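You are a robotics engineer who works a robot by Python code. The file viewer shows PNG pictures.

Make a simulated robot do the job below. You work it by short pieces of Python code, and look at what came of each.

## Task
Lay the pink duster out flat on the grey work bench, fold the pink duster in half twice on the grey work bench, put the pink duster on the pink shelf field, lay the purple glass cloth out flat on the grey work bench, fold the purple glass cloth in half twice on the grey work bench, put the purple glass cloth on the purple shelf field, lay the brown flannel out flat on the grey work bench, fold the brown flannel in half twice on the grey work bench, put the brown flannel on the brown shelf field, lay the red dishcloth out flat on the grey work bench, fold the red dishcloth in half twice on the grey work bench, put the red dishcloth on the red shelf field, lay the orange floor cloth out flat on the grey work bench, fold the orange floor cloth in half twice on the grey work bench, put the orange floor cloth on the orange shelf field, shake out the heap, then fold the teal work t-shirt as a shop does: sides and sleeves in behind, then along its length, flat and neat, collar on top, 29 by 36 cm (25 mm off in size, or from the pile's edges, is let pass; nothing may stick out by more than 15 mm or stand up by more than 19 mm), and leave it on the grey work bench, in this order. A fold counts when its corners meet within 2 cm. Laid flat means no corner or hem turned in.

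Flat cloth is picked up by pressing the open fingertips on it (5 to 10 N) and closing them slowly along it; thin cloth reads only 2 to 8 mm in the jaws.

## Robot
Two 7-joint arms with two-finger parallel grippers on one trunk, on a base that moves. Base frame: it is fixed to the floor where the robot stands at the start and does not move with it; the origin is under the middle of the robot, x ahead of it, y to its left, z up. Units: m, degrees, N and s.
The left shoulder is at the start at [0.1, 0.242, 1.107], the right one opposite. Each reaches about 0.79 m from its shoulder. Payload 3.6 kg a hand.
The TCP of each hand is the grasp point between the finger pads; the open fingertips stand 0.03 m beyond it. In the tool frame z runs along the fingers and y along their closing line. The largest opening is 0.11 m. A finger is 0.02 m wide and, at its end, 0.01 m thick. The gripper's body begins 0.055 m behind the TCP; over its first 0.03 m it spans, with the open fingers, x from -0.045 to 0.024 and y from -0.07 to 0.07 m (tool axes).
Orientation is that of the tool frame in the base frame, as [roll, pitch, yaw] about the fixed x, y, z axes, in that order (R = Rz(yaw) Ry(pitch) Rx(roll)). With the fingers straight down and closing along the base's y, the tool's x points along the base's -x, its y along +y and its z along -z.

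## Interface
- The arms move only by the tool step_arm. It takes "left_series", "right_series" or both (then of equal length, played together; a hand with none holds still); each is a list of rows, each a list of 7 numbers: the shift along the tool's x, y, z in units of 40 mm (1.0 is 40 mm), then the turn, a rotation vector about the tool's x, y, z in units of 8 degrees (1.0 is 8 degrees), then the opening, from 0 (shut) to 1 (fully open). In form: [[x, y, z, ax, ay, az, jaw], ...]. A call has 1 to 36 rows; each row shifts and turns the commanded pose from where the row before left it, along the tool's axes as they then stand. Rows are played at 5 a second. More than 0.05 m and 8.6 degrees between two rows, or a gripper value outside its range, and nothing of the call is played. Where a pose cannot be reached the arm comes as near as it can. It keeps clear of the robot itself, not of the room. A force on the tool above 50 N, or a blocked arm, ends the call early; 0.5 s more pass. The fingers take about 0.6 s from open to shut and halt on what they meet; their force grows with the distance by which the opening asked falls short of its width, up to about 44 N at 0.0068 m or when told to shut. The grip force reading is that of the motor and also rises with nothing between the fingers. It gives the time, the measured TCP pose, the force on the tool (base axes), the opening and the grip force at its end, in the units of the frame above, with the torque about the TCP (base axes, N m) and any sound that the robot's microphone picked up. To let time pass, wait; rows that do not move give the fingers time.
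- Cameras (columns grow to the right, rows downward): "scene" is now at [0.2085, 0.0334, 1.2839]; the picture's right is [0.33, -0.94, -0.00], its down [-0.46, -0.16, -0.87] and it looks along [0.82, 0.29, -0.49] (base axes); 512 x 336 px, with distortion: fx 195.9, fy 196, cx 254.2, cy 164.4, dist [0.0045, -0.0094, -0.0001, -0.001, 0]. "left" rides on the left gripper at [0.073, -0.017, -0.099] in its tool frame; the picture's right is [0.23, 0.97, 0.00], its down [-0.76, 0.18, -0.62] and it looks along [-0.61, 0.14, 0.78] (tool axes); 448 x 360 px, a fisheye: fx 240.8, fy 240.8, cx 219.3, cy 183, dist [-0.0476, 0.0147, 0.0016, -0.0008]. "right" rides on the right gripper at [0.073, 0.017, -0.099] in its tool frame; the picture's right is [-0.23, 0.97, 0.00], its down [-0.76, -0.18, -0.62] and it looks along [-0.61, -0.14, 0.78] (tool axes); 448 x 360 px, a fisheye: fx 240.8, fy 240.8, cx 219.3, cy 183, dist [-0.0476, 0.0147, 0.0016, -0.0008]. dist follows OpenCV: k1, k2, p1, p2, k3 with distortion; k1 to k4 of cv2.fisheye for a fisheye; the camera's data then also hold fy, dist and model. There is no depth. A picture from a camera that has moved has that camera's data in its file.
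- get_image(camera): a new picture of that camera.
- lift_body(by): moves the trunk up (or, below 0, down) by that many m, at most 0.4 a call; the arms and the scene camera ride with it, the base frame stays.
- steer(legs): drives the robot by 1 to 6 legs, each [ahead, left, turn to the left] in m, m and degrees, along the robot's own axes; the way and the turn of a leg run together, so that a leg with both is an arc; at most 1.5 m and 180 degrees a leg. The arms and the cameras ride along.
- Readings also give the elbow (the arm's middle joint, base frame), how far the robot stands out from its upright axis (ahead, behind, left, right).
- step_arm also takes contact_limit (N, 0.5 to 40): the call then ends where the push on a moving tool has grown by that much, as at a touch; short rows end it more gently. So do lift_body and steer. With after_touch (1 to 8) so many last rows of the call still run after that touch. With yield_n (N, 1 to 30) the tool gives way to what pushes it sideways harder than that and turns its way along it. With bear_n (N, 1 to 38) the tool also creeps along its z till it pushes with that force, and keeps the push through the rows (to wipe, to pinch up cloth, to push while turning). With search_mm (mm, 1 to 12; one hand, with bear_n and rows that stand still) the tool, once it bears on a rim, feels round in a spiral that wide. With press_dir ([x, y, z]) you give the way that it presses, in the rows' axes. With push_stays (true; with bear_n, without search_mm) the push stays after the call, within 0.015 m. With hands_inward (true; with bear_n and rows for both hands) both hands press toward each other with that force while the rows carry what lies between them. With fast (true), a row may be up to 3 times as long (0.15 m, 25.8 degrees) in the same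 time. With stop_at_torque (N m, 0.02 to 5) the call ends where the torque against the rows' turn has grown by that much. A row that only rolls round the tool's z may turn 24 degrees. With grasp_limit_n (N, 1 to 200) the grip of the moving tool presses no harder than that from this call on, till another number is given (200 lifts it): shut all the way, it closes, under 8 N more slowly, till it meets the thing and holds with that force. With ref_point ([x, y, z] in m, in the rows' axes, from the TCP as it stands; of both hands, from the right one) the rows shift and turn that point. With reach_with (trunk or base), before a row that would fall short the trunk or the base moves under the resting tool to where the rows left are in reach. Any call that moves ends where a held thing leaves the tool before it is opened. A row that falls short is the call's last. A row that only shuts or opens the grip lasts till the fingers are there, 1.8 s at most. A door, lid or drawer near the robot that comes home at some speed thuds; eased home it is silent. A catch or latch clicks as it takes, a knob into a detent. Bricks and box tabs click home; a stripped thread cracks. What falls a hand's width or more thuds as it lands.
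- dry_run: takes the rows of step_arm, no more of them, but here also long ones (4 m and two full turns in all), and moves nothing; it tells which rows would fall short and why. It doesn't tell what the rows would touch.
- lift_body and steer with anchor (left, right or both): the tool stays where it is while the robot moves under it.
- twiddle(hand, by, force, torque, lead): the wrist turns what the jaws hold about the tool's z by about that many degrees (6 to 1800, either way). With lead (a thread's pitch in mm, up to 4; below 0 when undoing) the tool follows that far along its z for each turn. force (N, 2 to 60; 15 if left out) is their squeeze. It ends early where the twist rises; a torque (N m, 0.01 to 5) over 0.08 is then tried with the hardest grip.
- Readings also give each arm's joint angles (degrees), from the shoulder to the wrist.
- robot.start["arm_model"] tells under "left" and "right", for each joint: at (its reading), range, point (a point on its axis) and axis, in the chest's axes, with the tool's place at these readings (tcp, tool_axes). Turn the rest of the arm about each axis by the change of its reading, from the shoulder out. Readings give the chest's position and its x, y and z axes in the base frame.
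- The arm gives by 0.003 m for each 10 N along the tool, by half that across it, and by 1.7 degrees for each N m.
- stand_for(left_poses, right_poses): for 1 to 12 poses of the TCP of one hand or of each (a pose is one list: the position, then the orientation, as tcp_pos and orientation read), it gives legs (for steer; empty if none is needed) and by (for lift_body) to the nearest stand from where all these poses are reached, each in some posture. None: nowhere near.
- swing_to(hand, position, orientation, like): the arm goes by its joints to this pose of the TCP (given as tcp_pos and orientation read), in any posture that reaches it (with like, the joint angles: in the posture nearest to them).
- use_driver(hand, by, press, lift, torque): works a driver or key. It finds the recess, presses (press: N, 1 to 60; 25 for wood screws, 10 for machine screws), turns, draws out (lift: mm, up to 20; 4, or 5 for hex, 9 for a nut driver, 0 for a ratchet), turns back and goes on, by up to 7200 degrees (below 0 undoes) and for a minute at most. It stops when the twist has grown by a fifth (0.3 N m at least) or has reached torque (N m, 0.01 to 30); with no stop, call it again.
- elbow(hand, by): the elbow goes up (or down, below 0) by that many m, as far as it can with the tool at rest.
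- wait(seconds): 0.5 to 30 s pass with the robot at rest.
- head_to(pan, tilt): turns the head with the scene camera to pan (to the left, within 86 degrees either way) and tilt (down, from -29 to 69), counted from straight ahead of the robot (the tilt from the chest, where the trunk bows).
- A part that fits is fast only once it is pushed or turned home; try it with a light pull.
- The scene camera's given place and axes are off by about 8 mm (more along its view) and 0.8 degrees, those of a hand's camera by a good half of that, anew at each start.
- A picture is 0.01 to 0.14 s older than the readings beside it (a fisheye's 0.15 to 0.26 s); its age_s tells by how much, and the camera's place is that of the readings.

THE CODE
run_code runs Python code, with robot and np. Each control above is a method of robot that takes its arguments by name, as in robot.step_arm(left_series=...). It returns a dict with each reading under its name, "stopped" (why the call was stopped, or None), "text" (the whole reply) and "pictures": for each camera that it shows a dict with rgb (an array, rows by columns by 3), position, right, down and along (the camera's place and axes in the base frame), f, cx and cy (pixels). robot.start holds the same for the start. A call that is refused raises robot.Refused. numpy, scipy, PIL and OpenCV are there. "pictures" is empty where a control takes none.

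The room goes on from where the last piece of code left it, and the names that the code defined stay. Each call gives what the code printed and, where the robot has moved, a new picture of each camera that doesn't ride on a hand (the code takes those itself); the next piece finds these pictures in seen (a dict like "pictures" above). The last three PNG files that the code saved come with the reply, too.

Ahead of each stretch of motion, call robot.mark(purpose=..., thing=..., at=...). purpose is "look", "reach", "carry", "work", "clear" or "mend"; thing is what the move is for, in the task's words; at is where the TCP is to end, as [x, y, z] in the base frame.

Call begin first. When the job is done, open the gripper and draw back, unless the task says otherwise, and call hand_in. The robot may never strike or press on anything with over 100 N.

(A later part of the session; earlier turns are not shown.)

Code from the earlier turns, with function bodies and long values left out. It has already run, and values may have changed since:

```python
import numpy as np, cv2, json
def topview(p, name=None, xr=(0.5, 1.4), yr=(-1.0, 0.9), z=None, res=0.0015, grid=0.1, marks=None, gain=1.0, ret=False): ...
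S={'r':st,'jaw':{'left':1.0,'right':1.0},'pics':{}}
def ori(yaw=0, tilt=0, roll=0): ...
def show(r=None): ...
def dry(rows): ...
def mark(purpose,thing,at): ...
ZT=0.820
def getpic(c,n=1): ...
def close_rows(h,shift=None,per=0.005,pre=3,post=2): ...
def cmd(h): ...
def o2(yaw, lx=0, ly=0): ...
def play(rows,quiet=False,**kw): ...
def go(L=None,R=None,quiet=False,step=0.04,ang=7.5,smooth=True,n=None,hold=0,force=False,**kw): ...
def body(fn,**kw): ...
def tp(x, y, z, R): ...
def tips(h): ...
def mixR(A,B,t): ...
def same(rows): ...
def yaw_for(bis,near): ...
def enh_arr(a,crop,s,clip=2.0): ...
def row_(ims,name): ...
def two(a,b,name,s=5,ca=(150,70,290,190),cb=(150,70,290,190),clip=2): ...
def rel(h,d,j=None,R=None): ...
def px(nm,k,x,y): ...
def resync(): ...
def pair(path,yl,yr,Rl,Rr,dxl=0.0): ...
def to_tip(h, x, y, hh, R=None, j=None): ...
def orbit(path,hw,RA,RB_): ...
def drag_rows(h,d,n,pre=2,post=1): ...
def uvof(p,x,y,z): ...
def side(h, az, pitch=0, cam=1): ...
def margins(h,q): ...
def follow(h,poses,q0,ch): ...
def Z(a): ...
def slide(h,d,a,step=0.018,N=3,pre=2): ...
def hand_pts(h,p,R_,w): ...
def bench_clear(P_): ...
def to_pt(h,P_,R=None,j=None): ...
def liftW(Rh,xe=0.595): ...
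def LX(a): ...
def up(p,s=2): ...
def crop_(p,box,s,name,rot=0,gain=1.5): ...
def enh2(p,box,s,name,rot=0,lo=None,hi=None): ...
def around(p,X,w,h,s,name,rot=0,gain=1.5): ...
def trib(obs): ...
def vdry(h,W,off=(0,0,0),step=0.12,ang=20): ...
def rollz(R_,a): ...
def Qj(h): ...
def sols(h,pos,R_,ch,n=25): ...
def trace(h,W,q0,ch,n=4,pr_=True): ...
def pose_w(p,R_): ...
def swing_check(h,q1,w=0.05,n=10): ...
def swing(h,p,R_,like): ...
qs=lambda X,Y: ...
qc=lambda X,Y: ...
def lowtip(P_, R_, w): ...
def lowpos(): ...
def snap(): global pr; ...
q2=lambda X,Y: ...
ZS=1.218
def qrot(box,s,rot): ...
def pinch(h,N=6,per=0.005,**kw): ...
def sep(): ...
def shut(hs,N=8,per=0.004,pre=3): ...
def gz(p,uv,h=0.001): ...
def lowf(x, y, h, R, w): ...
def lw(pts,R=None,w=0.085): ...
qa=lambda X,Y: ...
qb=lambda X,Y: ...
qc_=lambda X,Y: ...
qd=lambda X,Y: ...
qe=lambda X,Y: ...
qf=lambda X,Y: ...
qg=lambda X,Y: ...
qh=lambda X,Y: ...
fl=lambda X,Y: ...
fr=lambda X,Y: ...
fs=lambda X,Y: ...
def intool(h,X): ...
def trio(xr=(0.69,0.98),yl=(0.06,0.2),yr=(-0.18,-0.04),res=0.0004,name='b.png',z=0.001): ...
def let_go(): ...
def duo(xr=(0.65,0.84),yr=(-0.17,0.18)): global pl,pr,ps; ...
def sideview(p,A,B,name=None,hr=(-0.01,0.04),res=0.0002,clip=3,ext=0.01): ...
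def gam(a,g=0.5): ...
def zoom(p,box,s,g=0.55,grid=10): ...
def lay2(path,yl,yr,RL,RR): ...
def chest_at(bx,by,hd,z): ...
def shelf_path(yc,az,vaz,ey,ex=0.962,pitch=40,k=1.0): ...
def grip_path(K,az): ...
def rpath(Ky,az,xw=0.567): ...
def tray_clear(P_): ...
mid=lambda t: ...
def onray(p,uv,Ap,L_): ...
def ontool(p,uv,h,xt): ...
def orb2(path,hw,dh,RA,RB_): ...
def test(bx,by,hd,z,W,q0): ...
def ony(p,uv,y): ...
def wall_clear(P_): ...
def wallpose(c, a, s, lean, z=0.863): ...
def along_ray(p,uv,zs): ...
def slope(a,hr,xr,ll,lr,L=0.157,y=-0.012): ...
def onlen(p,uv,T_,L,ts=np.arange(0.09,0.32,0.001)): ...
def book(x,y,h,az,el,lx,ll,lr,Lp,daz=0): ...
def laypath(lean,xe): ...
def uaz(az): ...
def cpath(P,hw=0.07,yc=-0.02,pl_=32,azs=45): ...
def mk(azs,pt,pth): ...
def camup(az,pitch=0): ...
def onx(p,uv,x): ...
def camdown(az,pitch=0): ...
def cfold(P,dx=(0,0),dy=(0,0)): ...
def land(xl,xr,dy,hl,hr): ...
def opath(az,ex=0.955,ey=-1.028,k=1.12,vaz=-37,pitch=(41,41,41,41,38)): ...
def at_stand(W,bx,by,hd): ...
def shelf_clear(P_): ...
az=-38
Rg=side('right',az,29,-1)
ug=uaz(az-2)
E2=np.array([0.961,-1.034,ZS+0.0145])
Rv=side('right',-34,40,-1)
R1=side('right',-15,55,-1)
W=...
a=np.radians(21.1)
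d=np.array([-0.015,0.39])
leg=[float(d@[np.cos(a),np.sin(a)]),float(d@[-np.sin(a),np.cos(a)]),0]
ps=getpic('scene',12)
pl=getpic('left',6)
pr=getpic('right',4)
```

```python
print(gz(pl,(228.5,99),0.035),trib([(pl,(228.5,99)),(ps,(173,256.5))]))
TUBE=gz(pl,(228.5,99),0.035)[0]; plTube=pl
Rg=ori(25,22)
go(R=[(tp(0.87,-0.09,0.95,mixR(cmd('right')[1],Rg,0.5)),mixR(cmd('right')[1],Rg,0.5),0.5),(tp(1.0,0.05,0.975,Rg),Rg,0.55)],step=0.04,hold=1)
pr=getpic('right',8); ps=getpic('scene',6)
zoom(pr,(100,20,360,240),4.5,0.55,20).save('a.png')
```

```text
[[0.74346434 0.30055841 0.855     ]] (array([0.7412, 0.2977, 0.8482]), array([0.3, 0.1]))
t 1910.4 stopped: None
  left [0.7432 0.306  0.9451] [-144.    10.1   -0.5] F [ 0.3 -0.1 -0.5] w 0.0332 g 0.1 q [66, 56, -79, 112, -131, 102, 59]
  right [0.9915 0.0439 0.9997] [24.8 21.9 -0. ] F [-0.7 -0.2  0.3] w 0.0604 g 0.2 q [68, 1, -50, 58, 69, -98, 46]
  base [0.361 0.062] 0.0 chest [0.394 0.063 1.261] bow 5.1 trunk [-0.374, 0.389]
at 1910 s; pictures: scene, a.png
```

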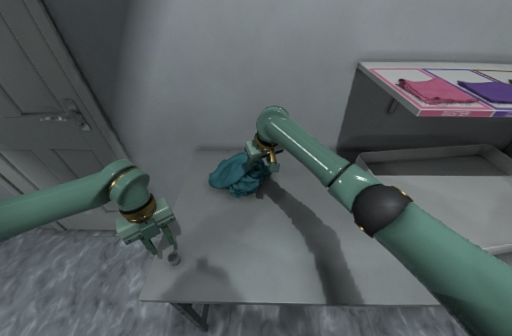

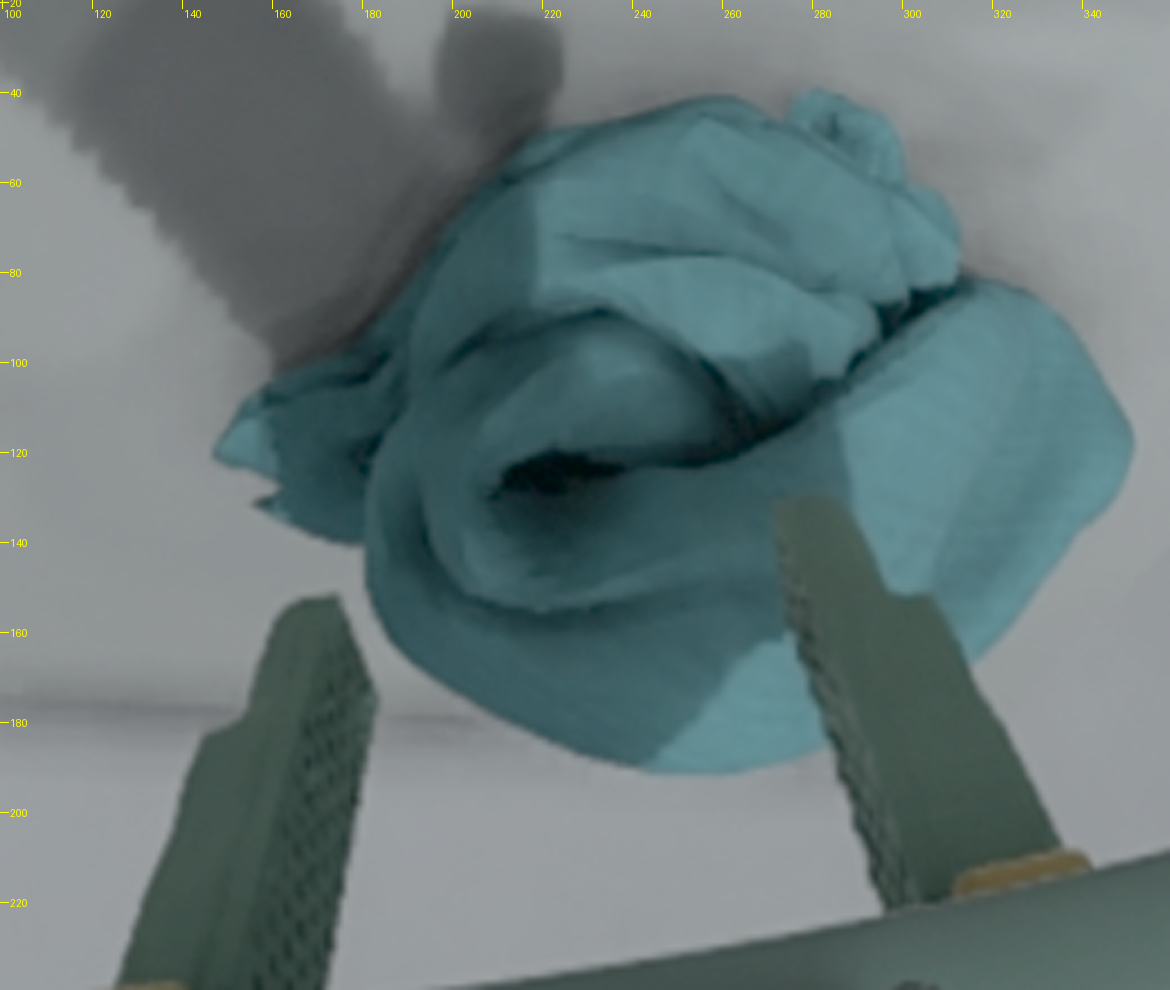

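```python
Ft=trib([(pr,(147,120)),(ps,(272.5,170))]); print(Ft, trib([(pr,(156,131)),(ps,(269.5,166.5))]))
Ft=Ft[0]
Rg=ori(80,0); Rg=o2(75,22,8); j=0.05/0.11
print(vdry('right',[(tp(*(Ft+[0,0.015,-0.01]),Rg),Rg,j)])[:200])
mark('reach','teal work t-shirt',tp(*Ft,Rg))
go(R=[(tp(*(Ft+[-0.03,-0.005,0.065]),Rg),Rg,j)],step=0.03,hold=1)
pr=getpic('right',8); ps=getpic('scene',6)
zoom(pr,(130,60,320,230),6,0.5,10).save('a.png'); zoom(ps,(235,140,295,195),16,0.6,10).save('b.png'); print(tips('right'))
```

```text
(array([ 1.1546, -0.0194,  0.794 ]), array([0.1, 0. ])) (array([ 1.1123e+00, -4.0000e-04,  8.5530e-01]), array([0.1, 0. ]))
right hand would fall short: row 1, 2, 3 (row 1: the arm is stretched; short by 0.006 m and 1.0 degrees; the last pose is in reach with the trunk moved by -0.35 m; with reach_with the robot looks for 
DRY: right hand would fall short: row 4, 5, 6, 7, 8 (row 4: the arm is stretched; short by 0.009 m and 2.0 degrees; the last pose is in reach with the trunk moved by -0.25 m; with reach_with the robot looks for a place from which the rows are in reach)
Traceback (most recent call last):
  File "code679", line 6, in <module>
    go(R=[(tp(*(Ft+[-0.03,-0.005,0.065]),Rg),Rg,j)],step=0.03,hold=1)
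    ~~^^^^^^^^^^^^^^^^^^^^^^^^^^^^^^^^^^^^^^^^^^^^^^^^^^^^^^^^^^^^^^^
  File "code26", line 46, in go
    if not force: raise RuntimeError('not in reach')
                  ^^^^^^^^^^^^^^^^^^^^^^^^^^^^^^^^^^
RuntimeError: not in reach
at 1910 s; pictures: scene
```

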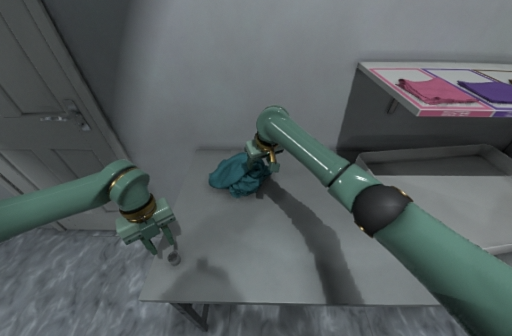

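```python
prA=pr
Ft=gz(pr,(147,120),0.025)[0]; print(Ft)
Rg=o2(70,33,8); j=0.05/0.11
go(R=[(tp(*(Ft+[-0.03,-0.005,0.06]),Rg),Rg,j)],step=0.03,hold=1)
pr=getpic('right',8); ps=getpic('scene',6)
zoom(pr,(130,60,320,230),6,0.5,10).save('a.png'); zoom(ps,(235,140,295,195),16,0.6,10).save('b.png'); print(tips('right'))
```

```text
[ 1.10380403 -0.01310762  0.845     ]
t 1912.5 stopped: None
  left [0.7432 0.306  0.9451] [-144.    10.1   -0.5] F [ 0.5 -0.5  0.8] w 0.0332 g 0.0 q [66, 56, -79, 112, -131, 102, 59]
  right [ 1.0584 -0.025   0.9301] [ 74.5  17.8 -29. ] F [ 0.5 -0.5  0.4] w 0.0506 g 0.0 q [68, 4, -60, 40, 57, -63, -18]
  base [0.361 0.062] 0.0 chest [0.394 0.063 1.261] bow 5.1 trunk [-0.374, 0.389]
[ 1.0745268  -0.02117178  0.90511747]
at 1913 s; pictures: scene, a.png, b.png
```

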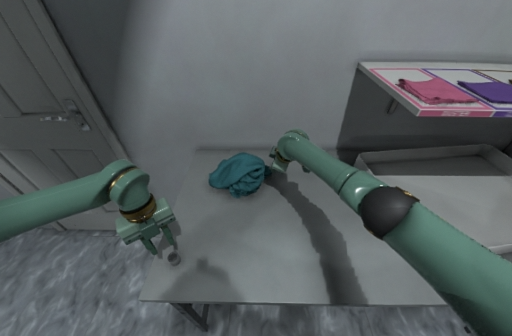

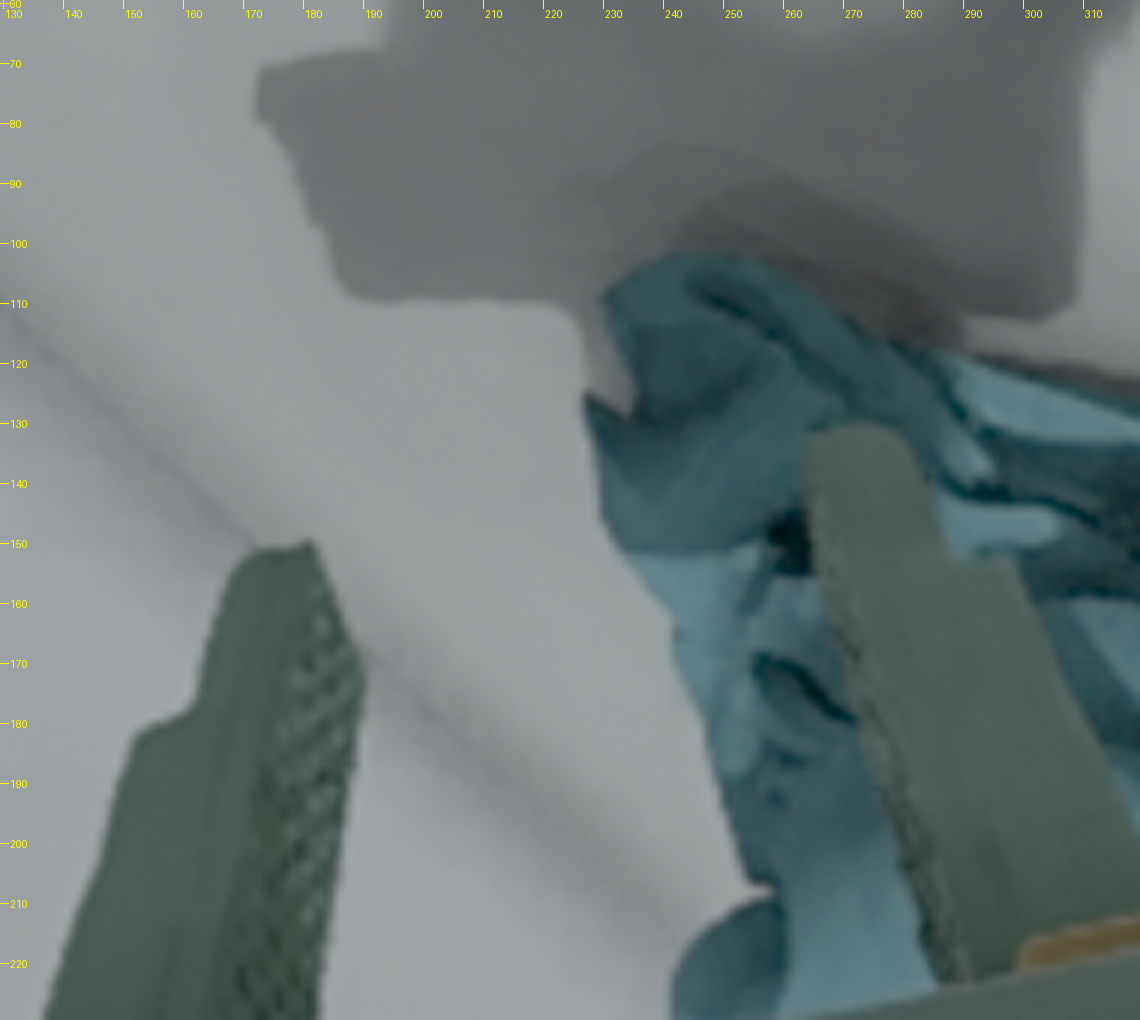

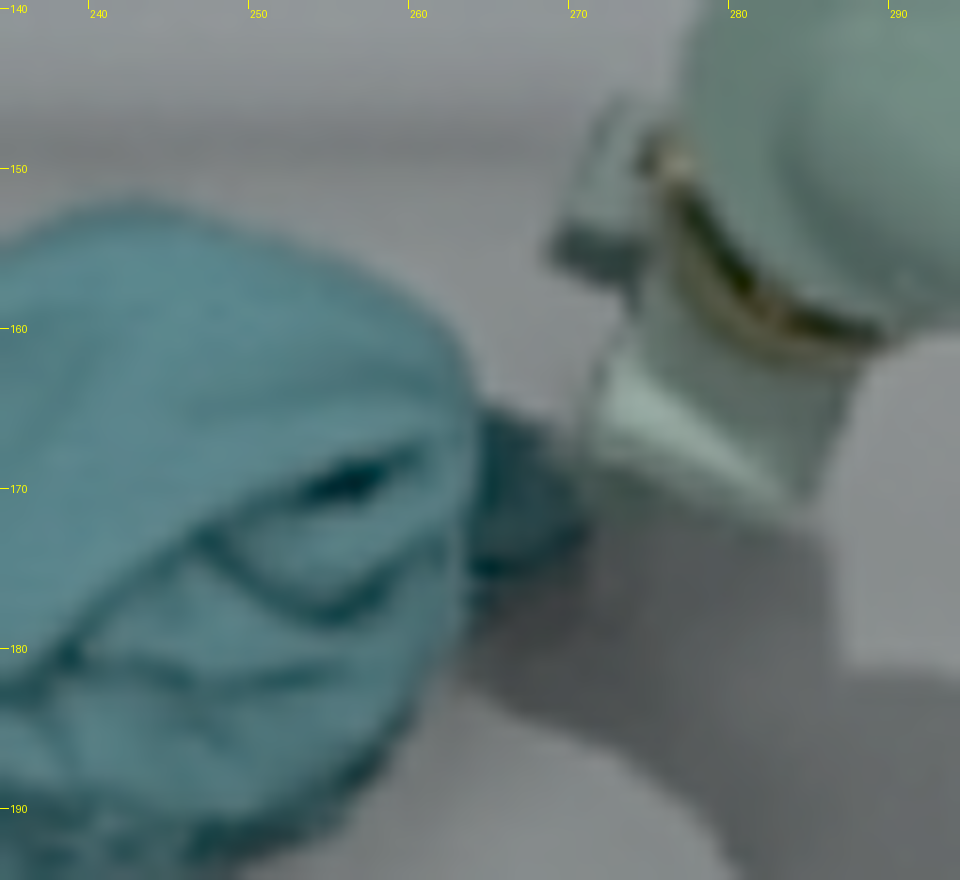

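```python
print(trib([(prA,(156,131)),(pr,(227,125))]),trib([(prA,(147,120)),(pr,(230,108))]),trib([(prA,(156,108)),(pr,(250,102))]))
for lean in(33,38,43):
    Rg=o2(70,lean,8); print(lean,vdry('right',[(tp(1.118,0.008,0.835,Rg),Rg,j)])[:150])
```

```text
(array([ 1.1123e+00, -5.0000e-04,  8.5340e-01]), array([1.2, 1.7])) (array([ 1.102, -0.013,  0.846]), array([0.4, 0.6])) (array([ 1.0936, -0.0032,  0.8305]), array([1.1, 1.6]))
33 right hand would fall short: row 1 (row 1: the arm is stretched; short by 0.06 m and 0.0 degrees; the last pose is in reach with the trunk moved by -0
38 right hand would fall short: row 1 (row 1: the arm is stretched; short by 0.055 m and 3.0 degrees; the last pose is in reach with the trunk moved by -
43 right hand would fall short: row 1 (row 1: the arm is stretched; short by 0.05 m and 6.0 degrees; the last pose is in reach with the trunk moved by -0
at 1913 s; pictures: scene
```

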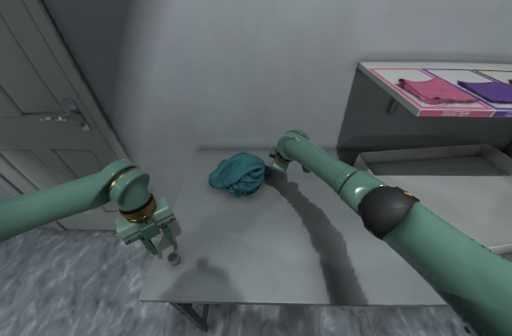

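```python
body('steer',legs=[[0.0,0.13,7]],anchor='right'); body('lift_body',by=-0.04,anchor='both'); show()
Rg=o2(72,35,5); j=0.044/0.11
G=np.array([1.113,0.003,0.837])
W=[(tp(*(G-0.035*Rg[:,2]),Rg),Rg,j),(tp(*G,Rg),Rg,j)]
print(bench_clear(hand_pts('right',*W[-1][:2],0.044)))
go(R=W,step=0.02,hold=1)
pr=getpic('right',8)
zoom(pr,(130,60,320,230),6,0.5,10).save('a.png'); print(tips('right'))
```

```text
t 1917.3 stopped: None
  left [0.7052 0.4776 0.9446] [-137.3   10.1   -0.5] F [ 0.1 -0.1 -0.7] w 0.0332 g 0.0 q [72, 58, -77, 118, -129, 108, 60]
  right [ 1.0584 -0.0296  0.9291] [ 74.4  17.8 -29. ] F [0.6 0.4 1.2] w 0.0506 g 0.2 q [63, 36, -53, 69, 69, -73, -17]
  base [0.353 0.188] 6.9 chest [0.396 0.197 1.22 ] bow 6.9 trunk [-0.334, 0.429]
(-0.0022, 31)
t 1918.6 stopped: None
  left [0.705  0.4782 0.9451] [-137.4   10.1   -0.5] F [0.3 0.4 0.3] w 0.0332 g 0.0 q [72, 58, -77, 118, -129, 108, 60]
  right [1.0954e+00 6.0000e-04 8.6370e-01] [ 76.5  14.8 -32.6] F [-0.8 -0.5  3.9] w 0.0431 g 0.1 q [65, 22, -56, 44, 59, -56, -30]
  base [0.353 0.188] 6.9 chest [0.396 0.196 1.222] bow 6.8 trunk [-0.334, 0.429]
[1.11261868 0.00309888 0.83926492]
at 1919 s; pictures: scene, a.png
```

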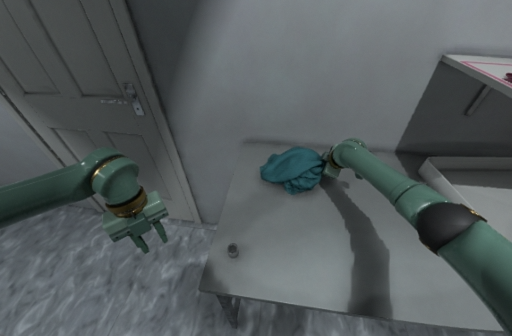

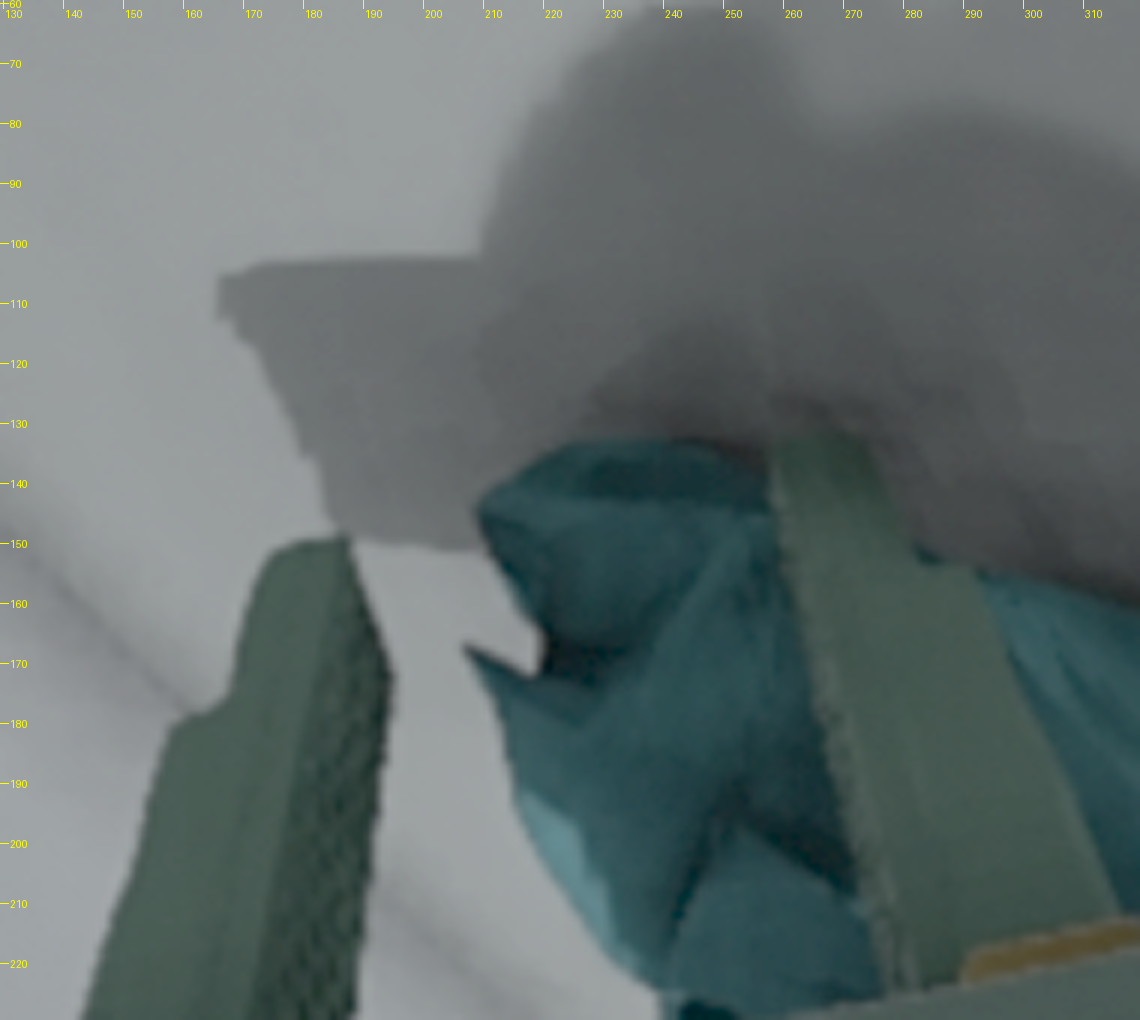

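```python
play({'right':close_rows('right',shift=(-0.004,0.0,-0.002),pre=0,post=3,per=0.008)})
mark('work','teal work t-shirt',(0.85,0.05,1.75))
R1=o2(80,30,10); R2=o2(90,20,30)
go(R=[(tp(1.09,0.01,0.93,R1),R1,0),(tp(1.03,0.03,1.12,R1),R1,0),(tp(0.97,0.05,1.33,R2),R2,0)],step=0.04,quiet=True)
body('lift_body',by=0.36); body('head_to',pan=-12,tilt=25); show()
ps=getpic('scene',4); pr=getpic('right',4)
zoom(ps,(150,0,370,336),3,0.6,20).save('a.png'); zoom(pr,(100,0,340,230),4,0.5,20).save('b.png')
```

```text
t 1922.0 stopped: None
  left [0.7054 0.4781 0.9449] [-137.3   10.1   -0.5] F [ 0.4 -0.2 -0.1] w 0.0332 g 0.0 q [72, 58, -77, 118, -129, 108, 60]
  right [1.0911e+00 7.0000e-04 8.5830e-01] [ 76.2  14.8 -32.4] F [-0.1 -0.4  0.8] w 0.0039 g 43.9 q [64, 22, -56, 45, 58, -56, -28]
  base [0.353 0.188] 6.9 chest [0.396 0.197 1.221] bow 6.8 trunk [-0.334, 0.429]
t 1932.0 stopped: None
  left [0.7052 0.4785 1.3052] [-137.3   10.2   -0.5] F [ 0.8  0.5 -0.1] w 0.0332 g 0.1 q [68, 53, -78, 108, -129, 108, 54]
  right [0.9583 0.0365 1.7135] [ 95.7  29.3 -22. ] F [-0.7 -0.4 -1.2] w 0.0038 g 44.0 q [105, 25, -48, 49, 128, -127, -11]
  base [0.353 0.188] 6.9 chest [0.355 0.191 1.582] bow 0.1 trunk [-0.694, 0.069]
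at 1932 s; pictures: scene, a.png, b.png
```

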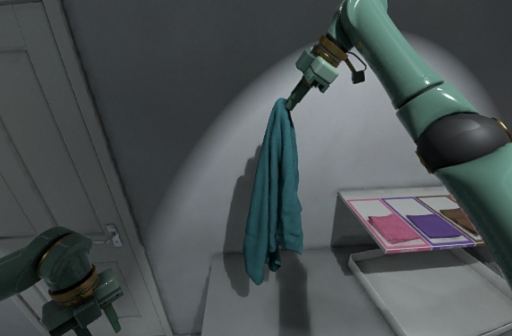

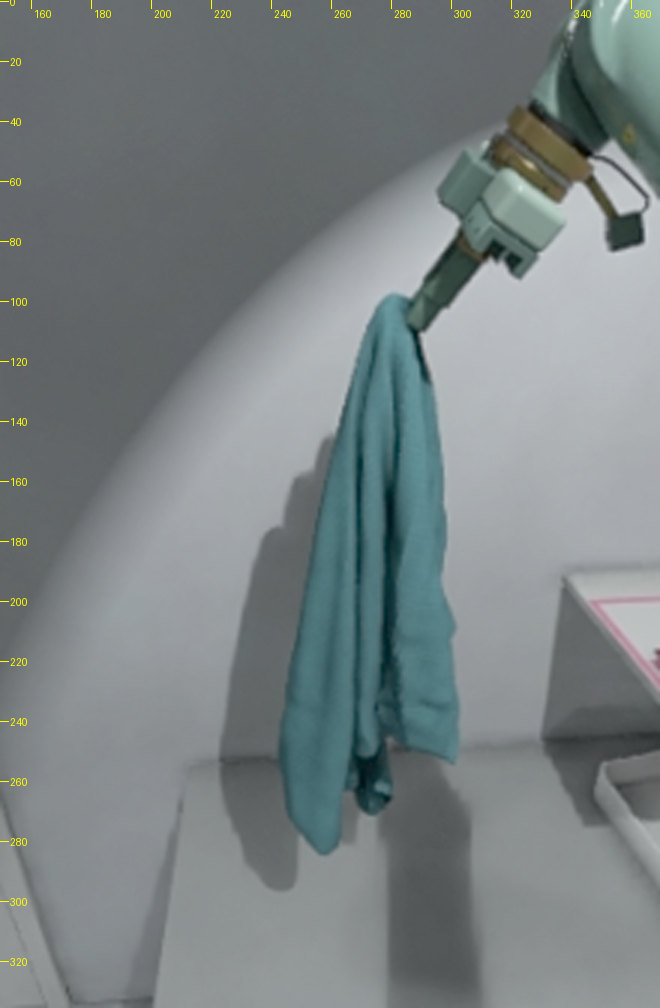

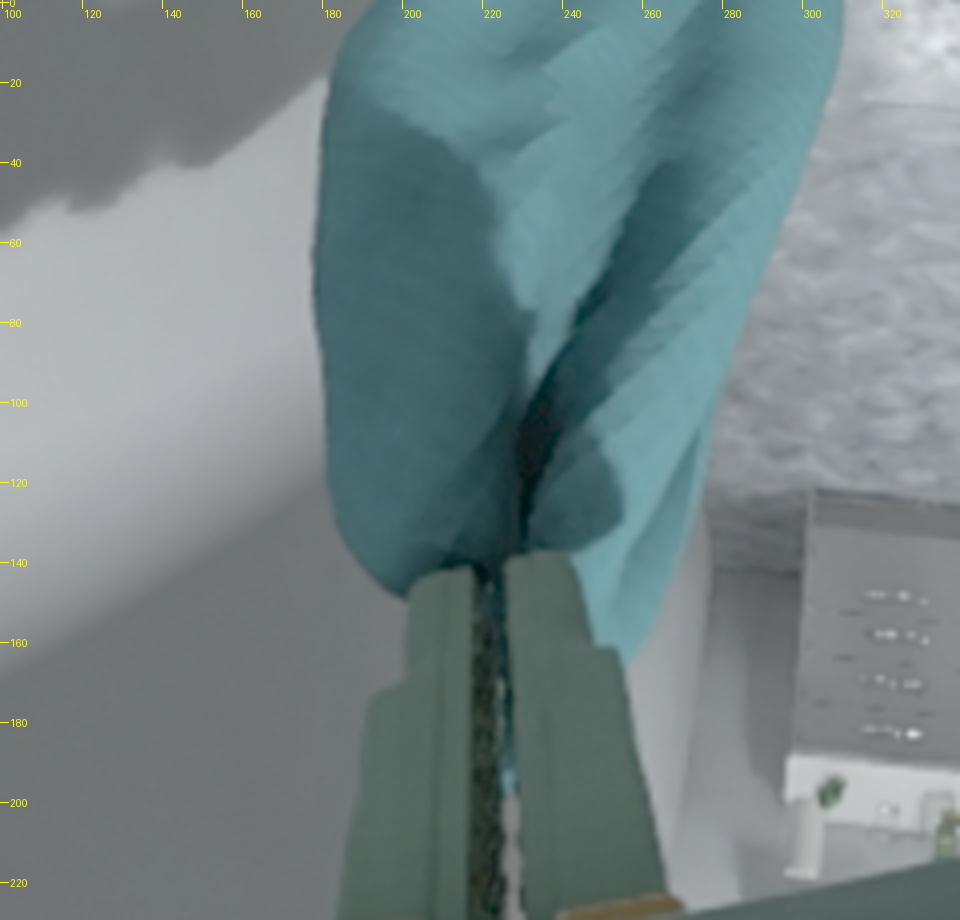

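```python
R3=o2(90,5,40)
go(R=[(tp(0.84,0.12,1.68,R3),R3,0)],step=0.04,quiet=True)
def shake(hs,d,n=3):
    rows={}
    for h in hs:
        v=(cmd(h)[1].T@np.array(d,float))/0.04; j=S['jaw'][h]
        rows[h]=([[*map(float,v),0,0,0,j],[*map(float,-v),0,0,0,j]])*n+[[0,0,0,0,0,0,j]]*2
    t=dry(rows)
    if 'every row' not in t: raise RuntimeError(t)
    return play(rows,fast=True,quiet=True)
shake(['right'],(0,0,0.13),3); r=shake(['right'],(0,0.10,0.0),2); body('wait',seconds=1.5); show()
ps=getpic('scene',8)
zoom(ps,(170,60,340,336),4,0.55,20).save('a.png')
```

```text
t 1941.4 stopped: None
  left [0.7047 0.4777 1.3056] [-137.3   10.2   -0.5] F [-0.5 -0.3 -0.1] w 0.0332 g 0.0 q [68, 53, -78, 108, -129, 109, 54]
  right [0.8389 0.1047 1.7015] [92.1 39.8 -5.9] F [ 0.5 -0.5 -1.7] w 0.0039 g 43.7 q [97, 32, -46, 79, 149, -126, 19]
  base [0.353 0.188] 6.9 chest [0.354 0.191 1.579] bow 0.1 trunk [-0.694, 0.069]
at 1943 s; pictures: scene, a.png
```

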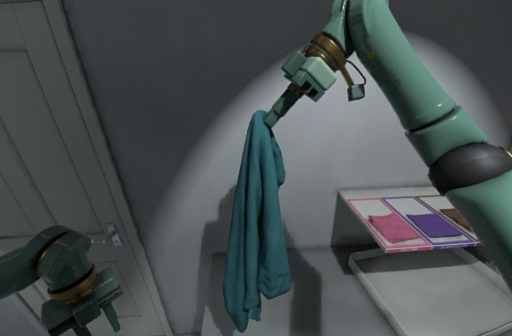

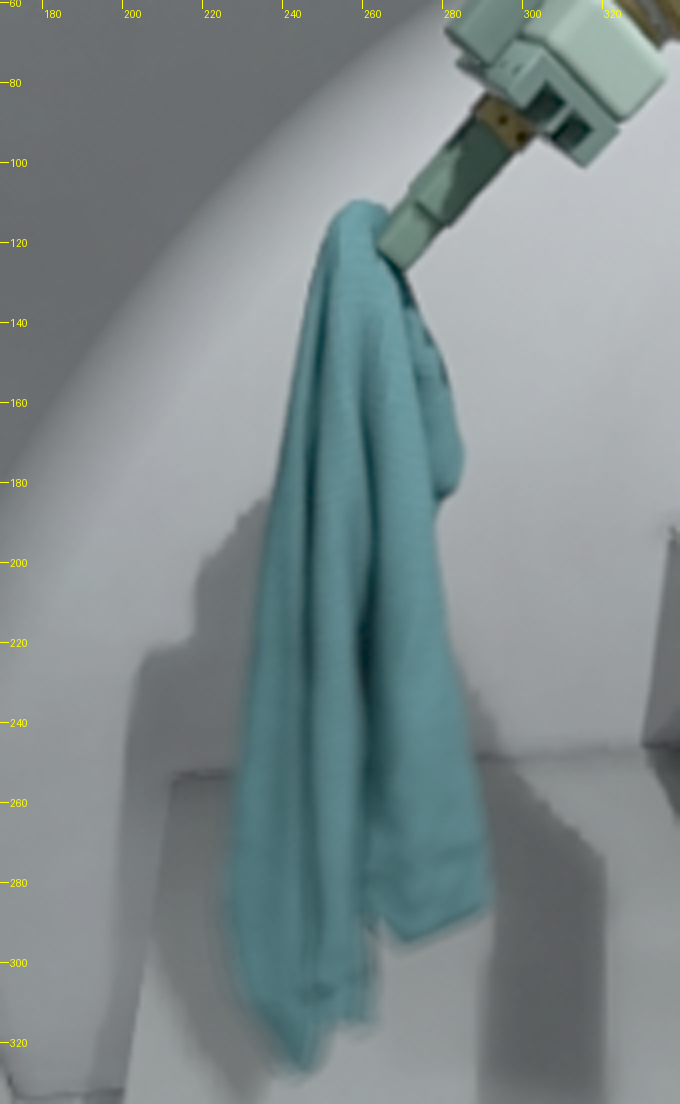

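```python
GL=camdown(-80,15)
mark('reach','teal work t-shirt',(0.8,0.25,1.5))
R3=o2(90,0,45)
go(L=[(tp(0.79,0.36,1.43,GL),GL,0.5)],R=[(tp(0.82,0.12,1.63,R3),R3,0)],step=0.035,hold=5)
ps=getpic('scene',8); pl=getpic('left',6); pr=getpic('right',6)
zoom(ps,(190,100,330,260),6.5,0.55,10).save('a.png'); zoom(pl,(100,0,340,260),4,0.5,20).rotate(180).save('b.png'); zoom(pr,(100,0,340,230),4,0.5,20).rotate(180).save('c.png')
```

```text
t 1947.6 stopped: None
  left [0.7847 0.3882 1.4378] [-80.4  75.1   0.2] F [-0.1 -0.3  0. ] w 0.055 g 0.0 q [40, 45, -35, 97, -80, 75, 96]
  right [0.8222 0.0988 1.6523] [90.2 44.7 -0.2] F [ 0.6  0.9 -0.4] w 0.0039 g 43.9 q [85, 36, -40, 90, 148, -120, 18]
  base [0.353 0.188] 6.9 chest [0.354 0.192 1.581] bow 0.1 trunk [-0.694, 0.069]
at 1948 s; pictures: scene, a.png, b.png, c.png
```

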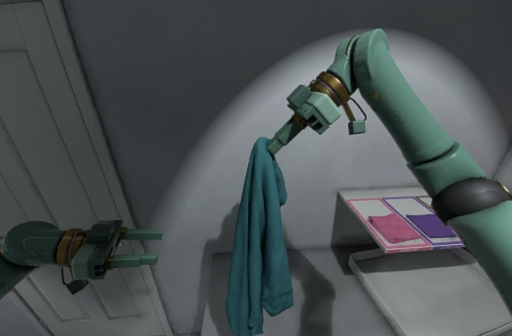

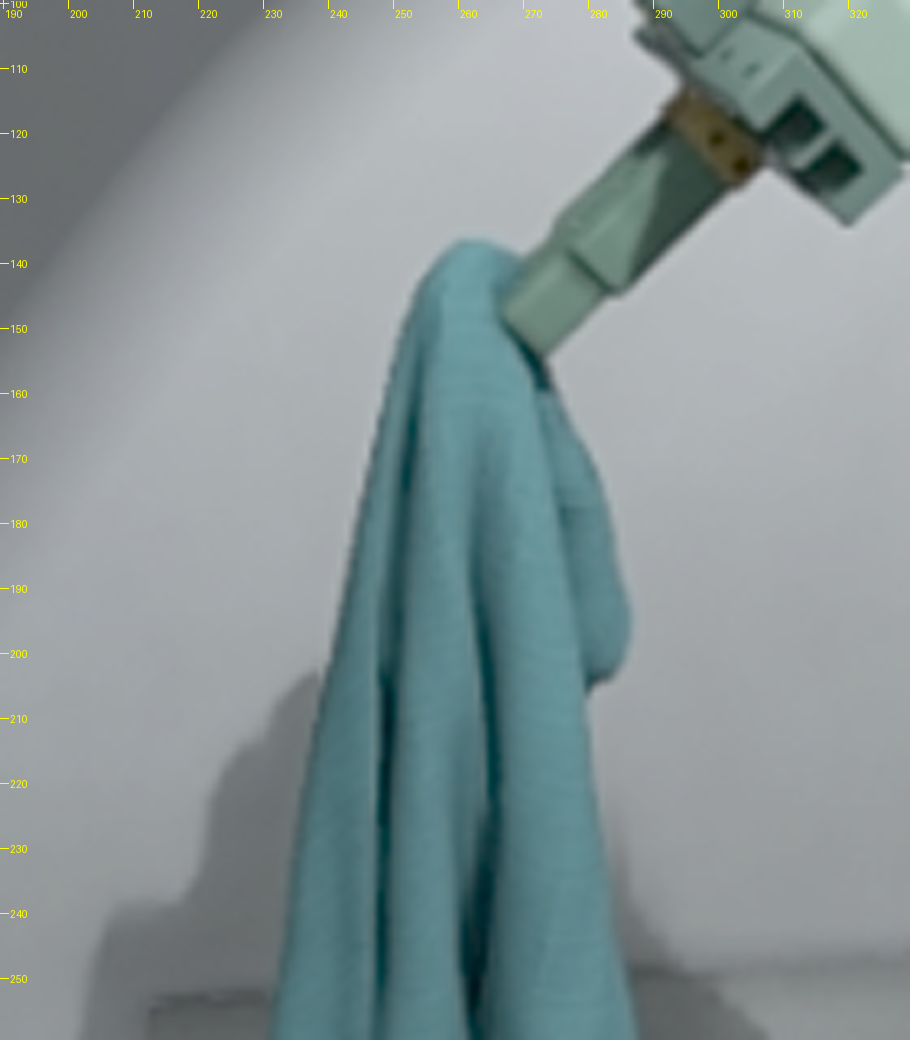

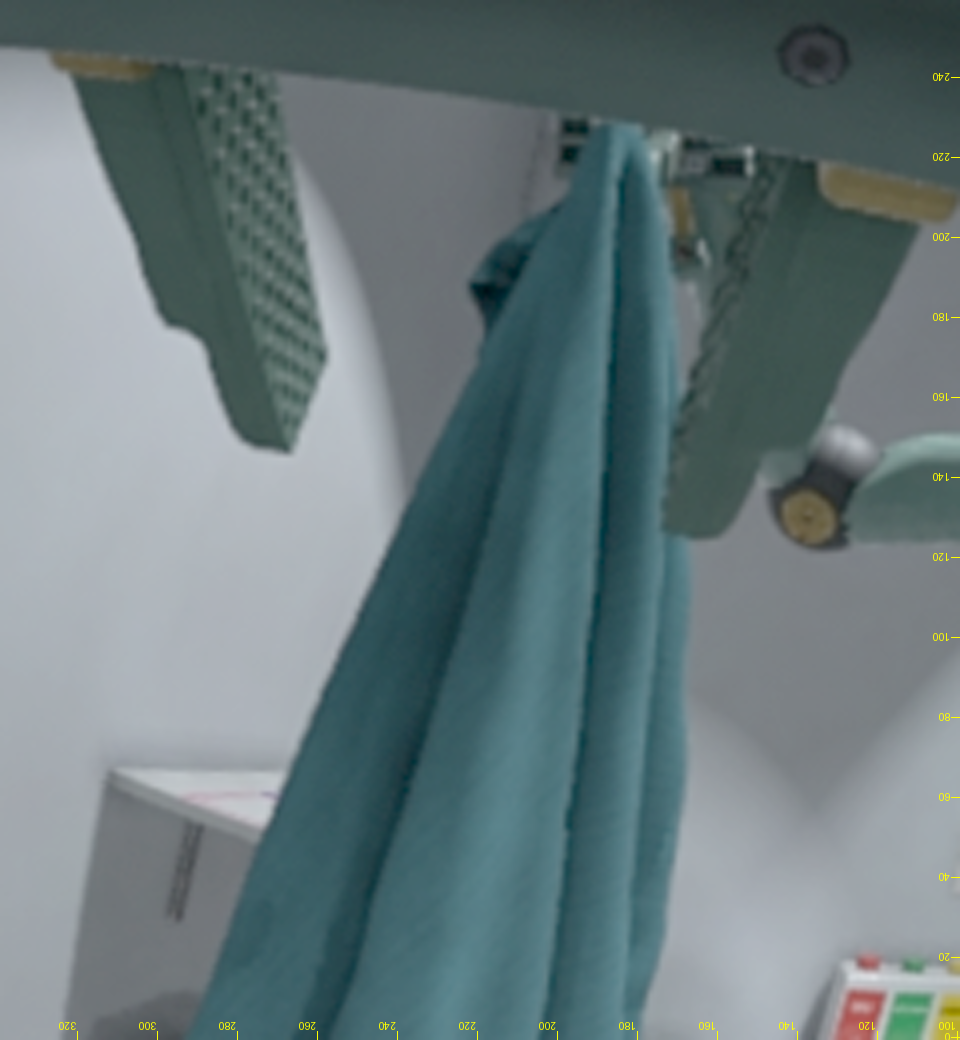

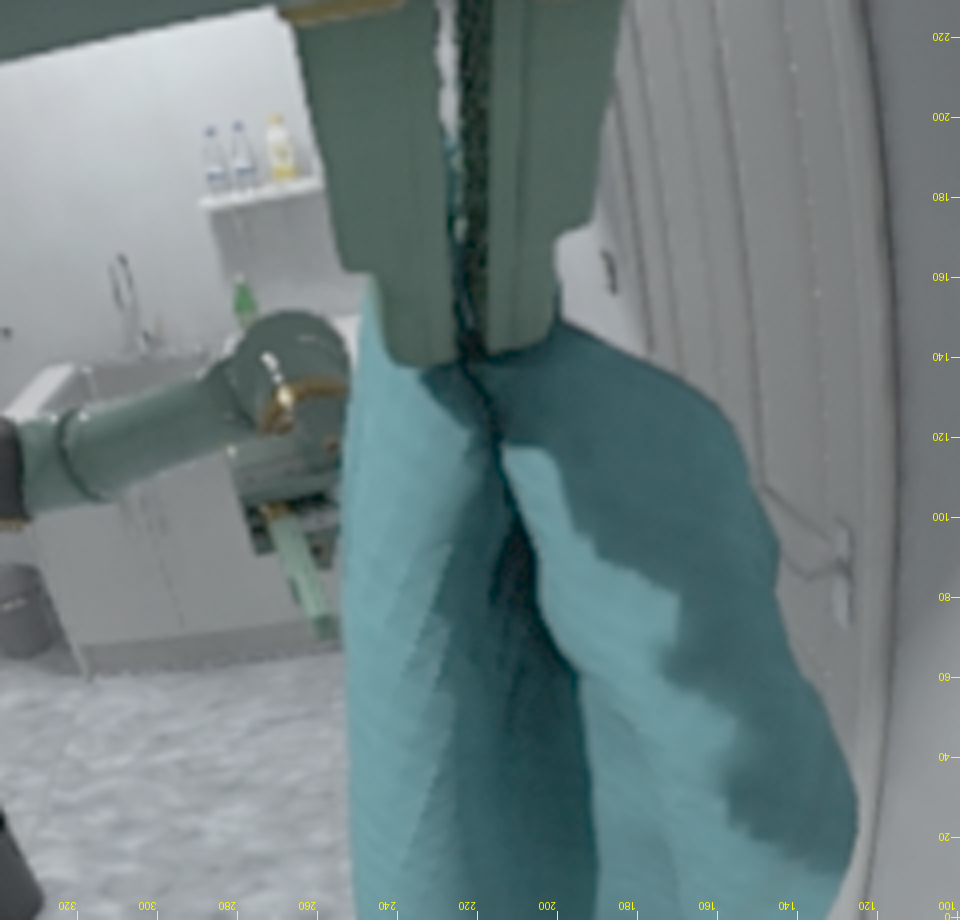

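```python
Ra=o2(150,0,28); Rb=o2(225,5,22)
W=[(tp(0.81,0.12,1.61,Ra),Ra,0),(tp(0.80,0.12,1.60,Rb),Rb,0)]
mark('look','teal work t-shirt',W[-1][0])
go(R=W,step=0.03,ang=7,hold=8)
ps=getpic('scene',8); pl=getpic('left',6)
zoom(ps,(190,120,330,336),5,0.55,10).save('a.png'); zoom(pl,(100,0,340,260),4,0.5,20).rotate(180).save('b.png')
```

```text
t 1953.2 stopped: None
  left [0.7847 0.3882 1.4378] [-80.4  75.1   0.2] F [ 0.2  0.1 -0.1] w 0.055 g 0.1 q [40, 45, -35, 97, -80, 75, 96]
  right [0.7969 0.1107 1.6277] [-136.8  -18.6  -12.6] F [-0.4 -0.7 -0.8] w 0.0033 g 44.0 q [94, 32, -51, 95, 152, -138, -98]
  base [0.353 0.188] 6.9 chest [0.354 0.192 1.581] bow 0.1 trunk [-0.694, 0.069]
at 1953 s; pictures: scene, a.png, b.png
```

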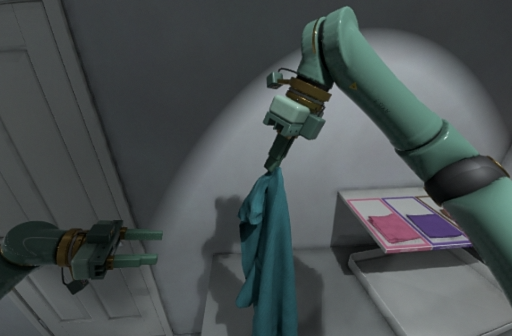

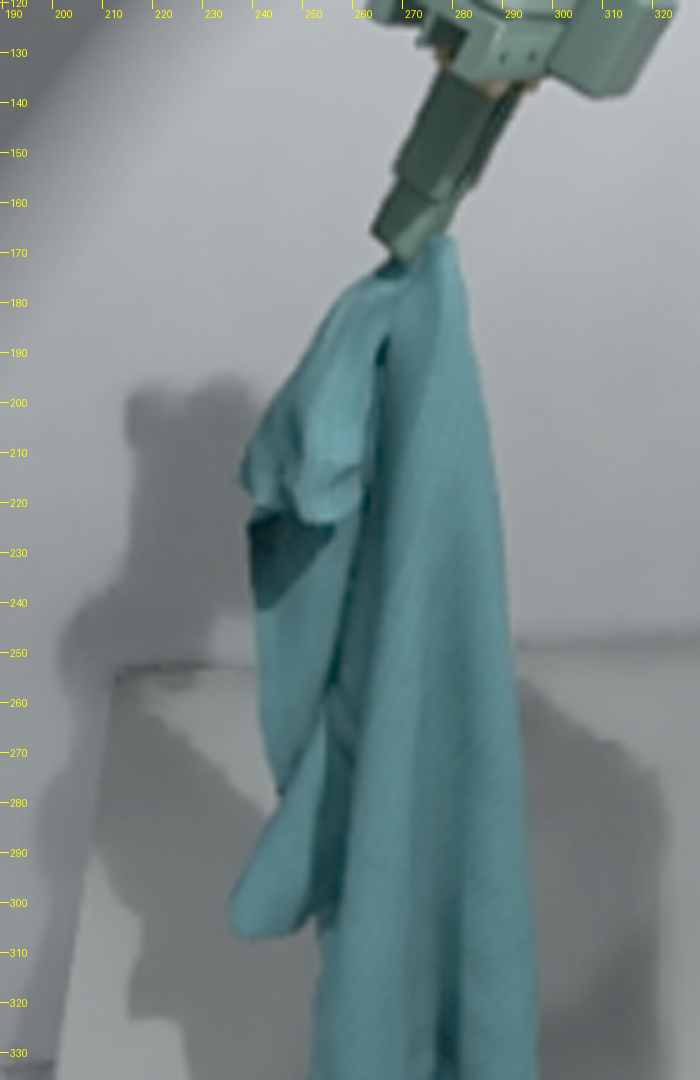

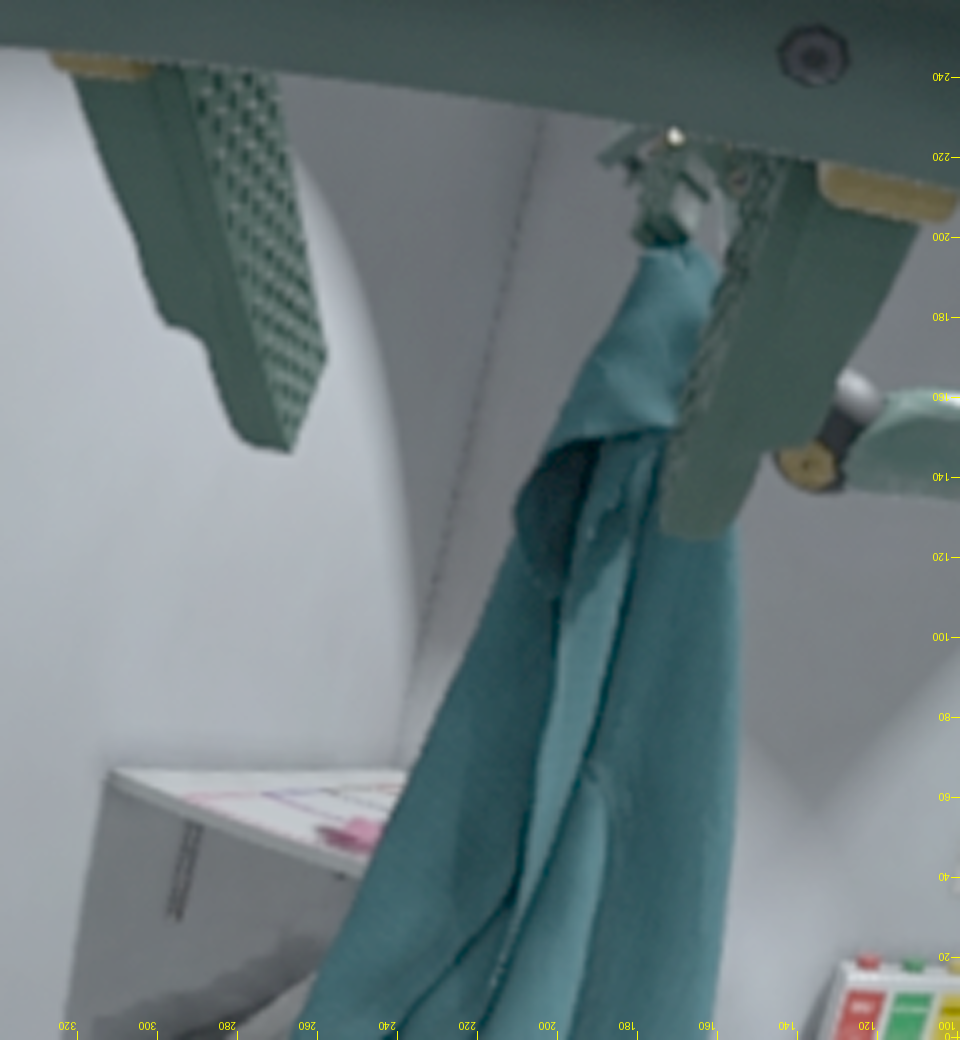

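```python
GL=camdown(-88,25)
go(L=[(tp(0.80,0.31,1.30,GL),GL,0.6)],step=0.035,hold=2); body('head_to',pan=-12,tilt=48)
ps=getpic('scene',10); pl=getpic('left',8)
zoom(ps,(210,100,320,290),5.5,0.5,10).save('a.png'); zoom(pl,(110,0,310,260),4.2,0.45,20).rotate(180).save('b.png')
```

```text
t 1954.9 stopped: None
  left [0.7984 0.3369 1.3128] [-88.5  64.9   0.6] F [ 0.  -0.1  0.2] w 0.066 g 0.1 q [44, 35, -50, 82, -89, 78, 83]
  right [0.7987 0.1096 1.6273] [-136.9  -18.6  -12.7] F [-0.1 -0.6 -1.3] w 0.0033 g 44.4 q [94, 33, -51, 95, 152, -138, -98]
  base [0.353 0.188] 6.9 chest [0.354 0.192 1.581] bow 0.1 trunk [-0.694, 0.069]
at 1956 s; pictures: scene, a.png, b.png
```

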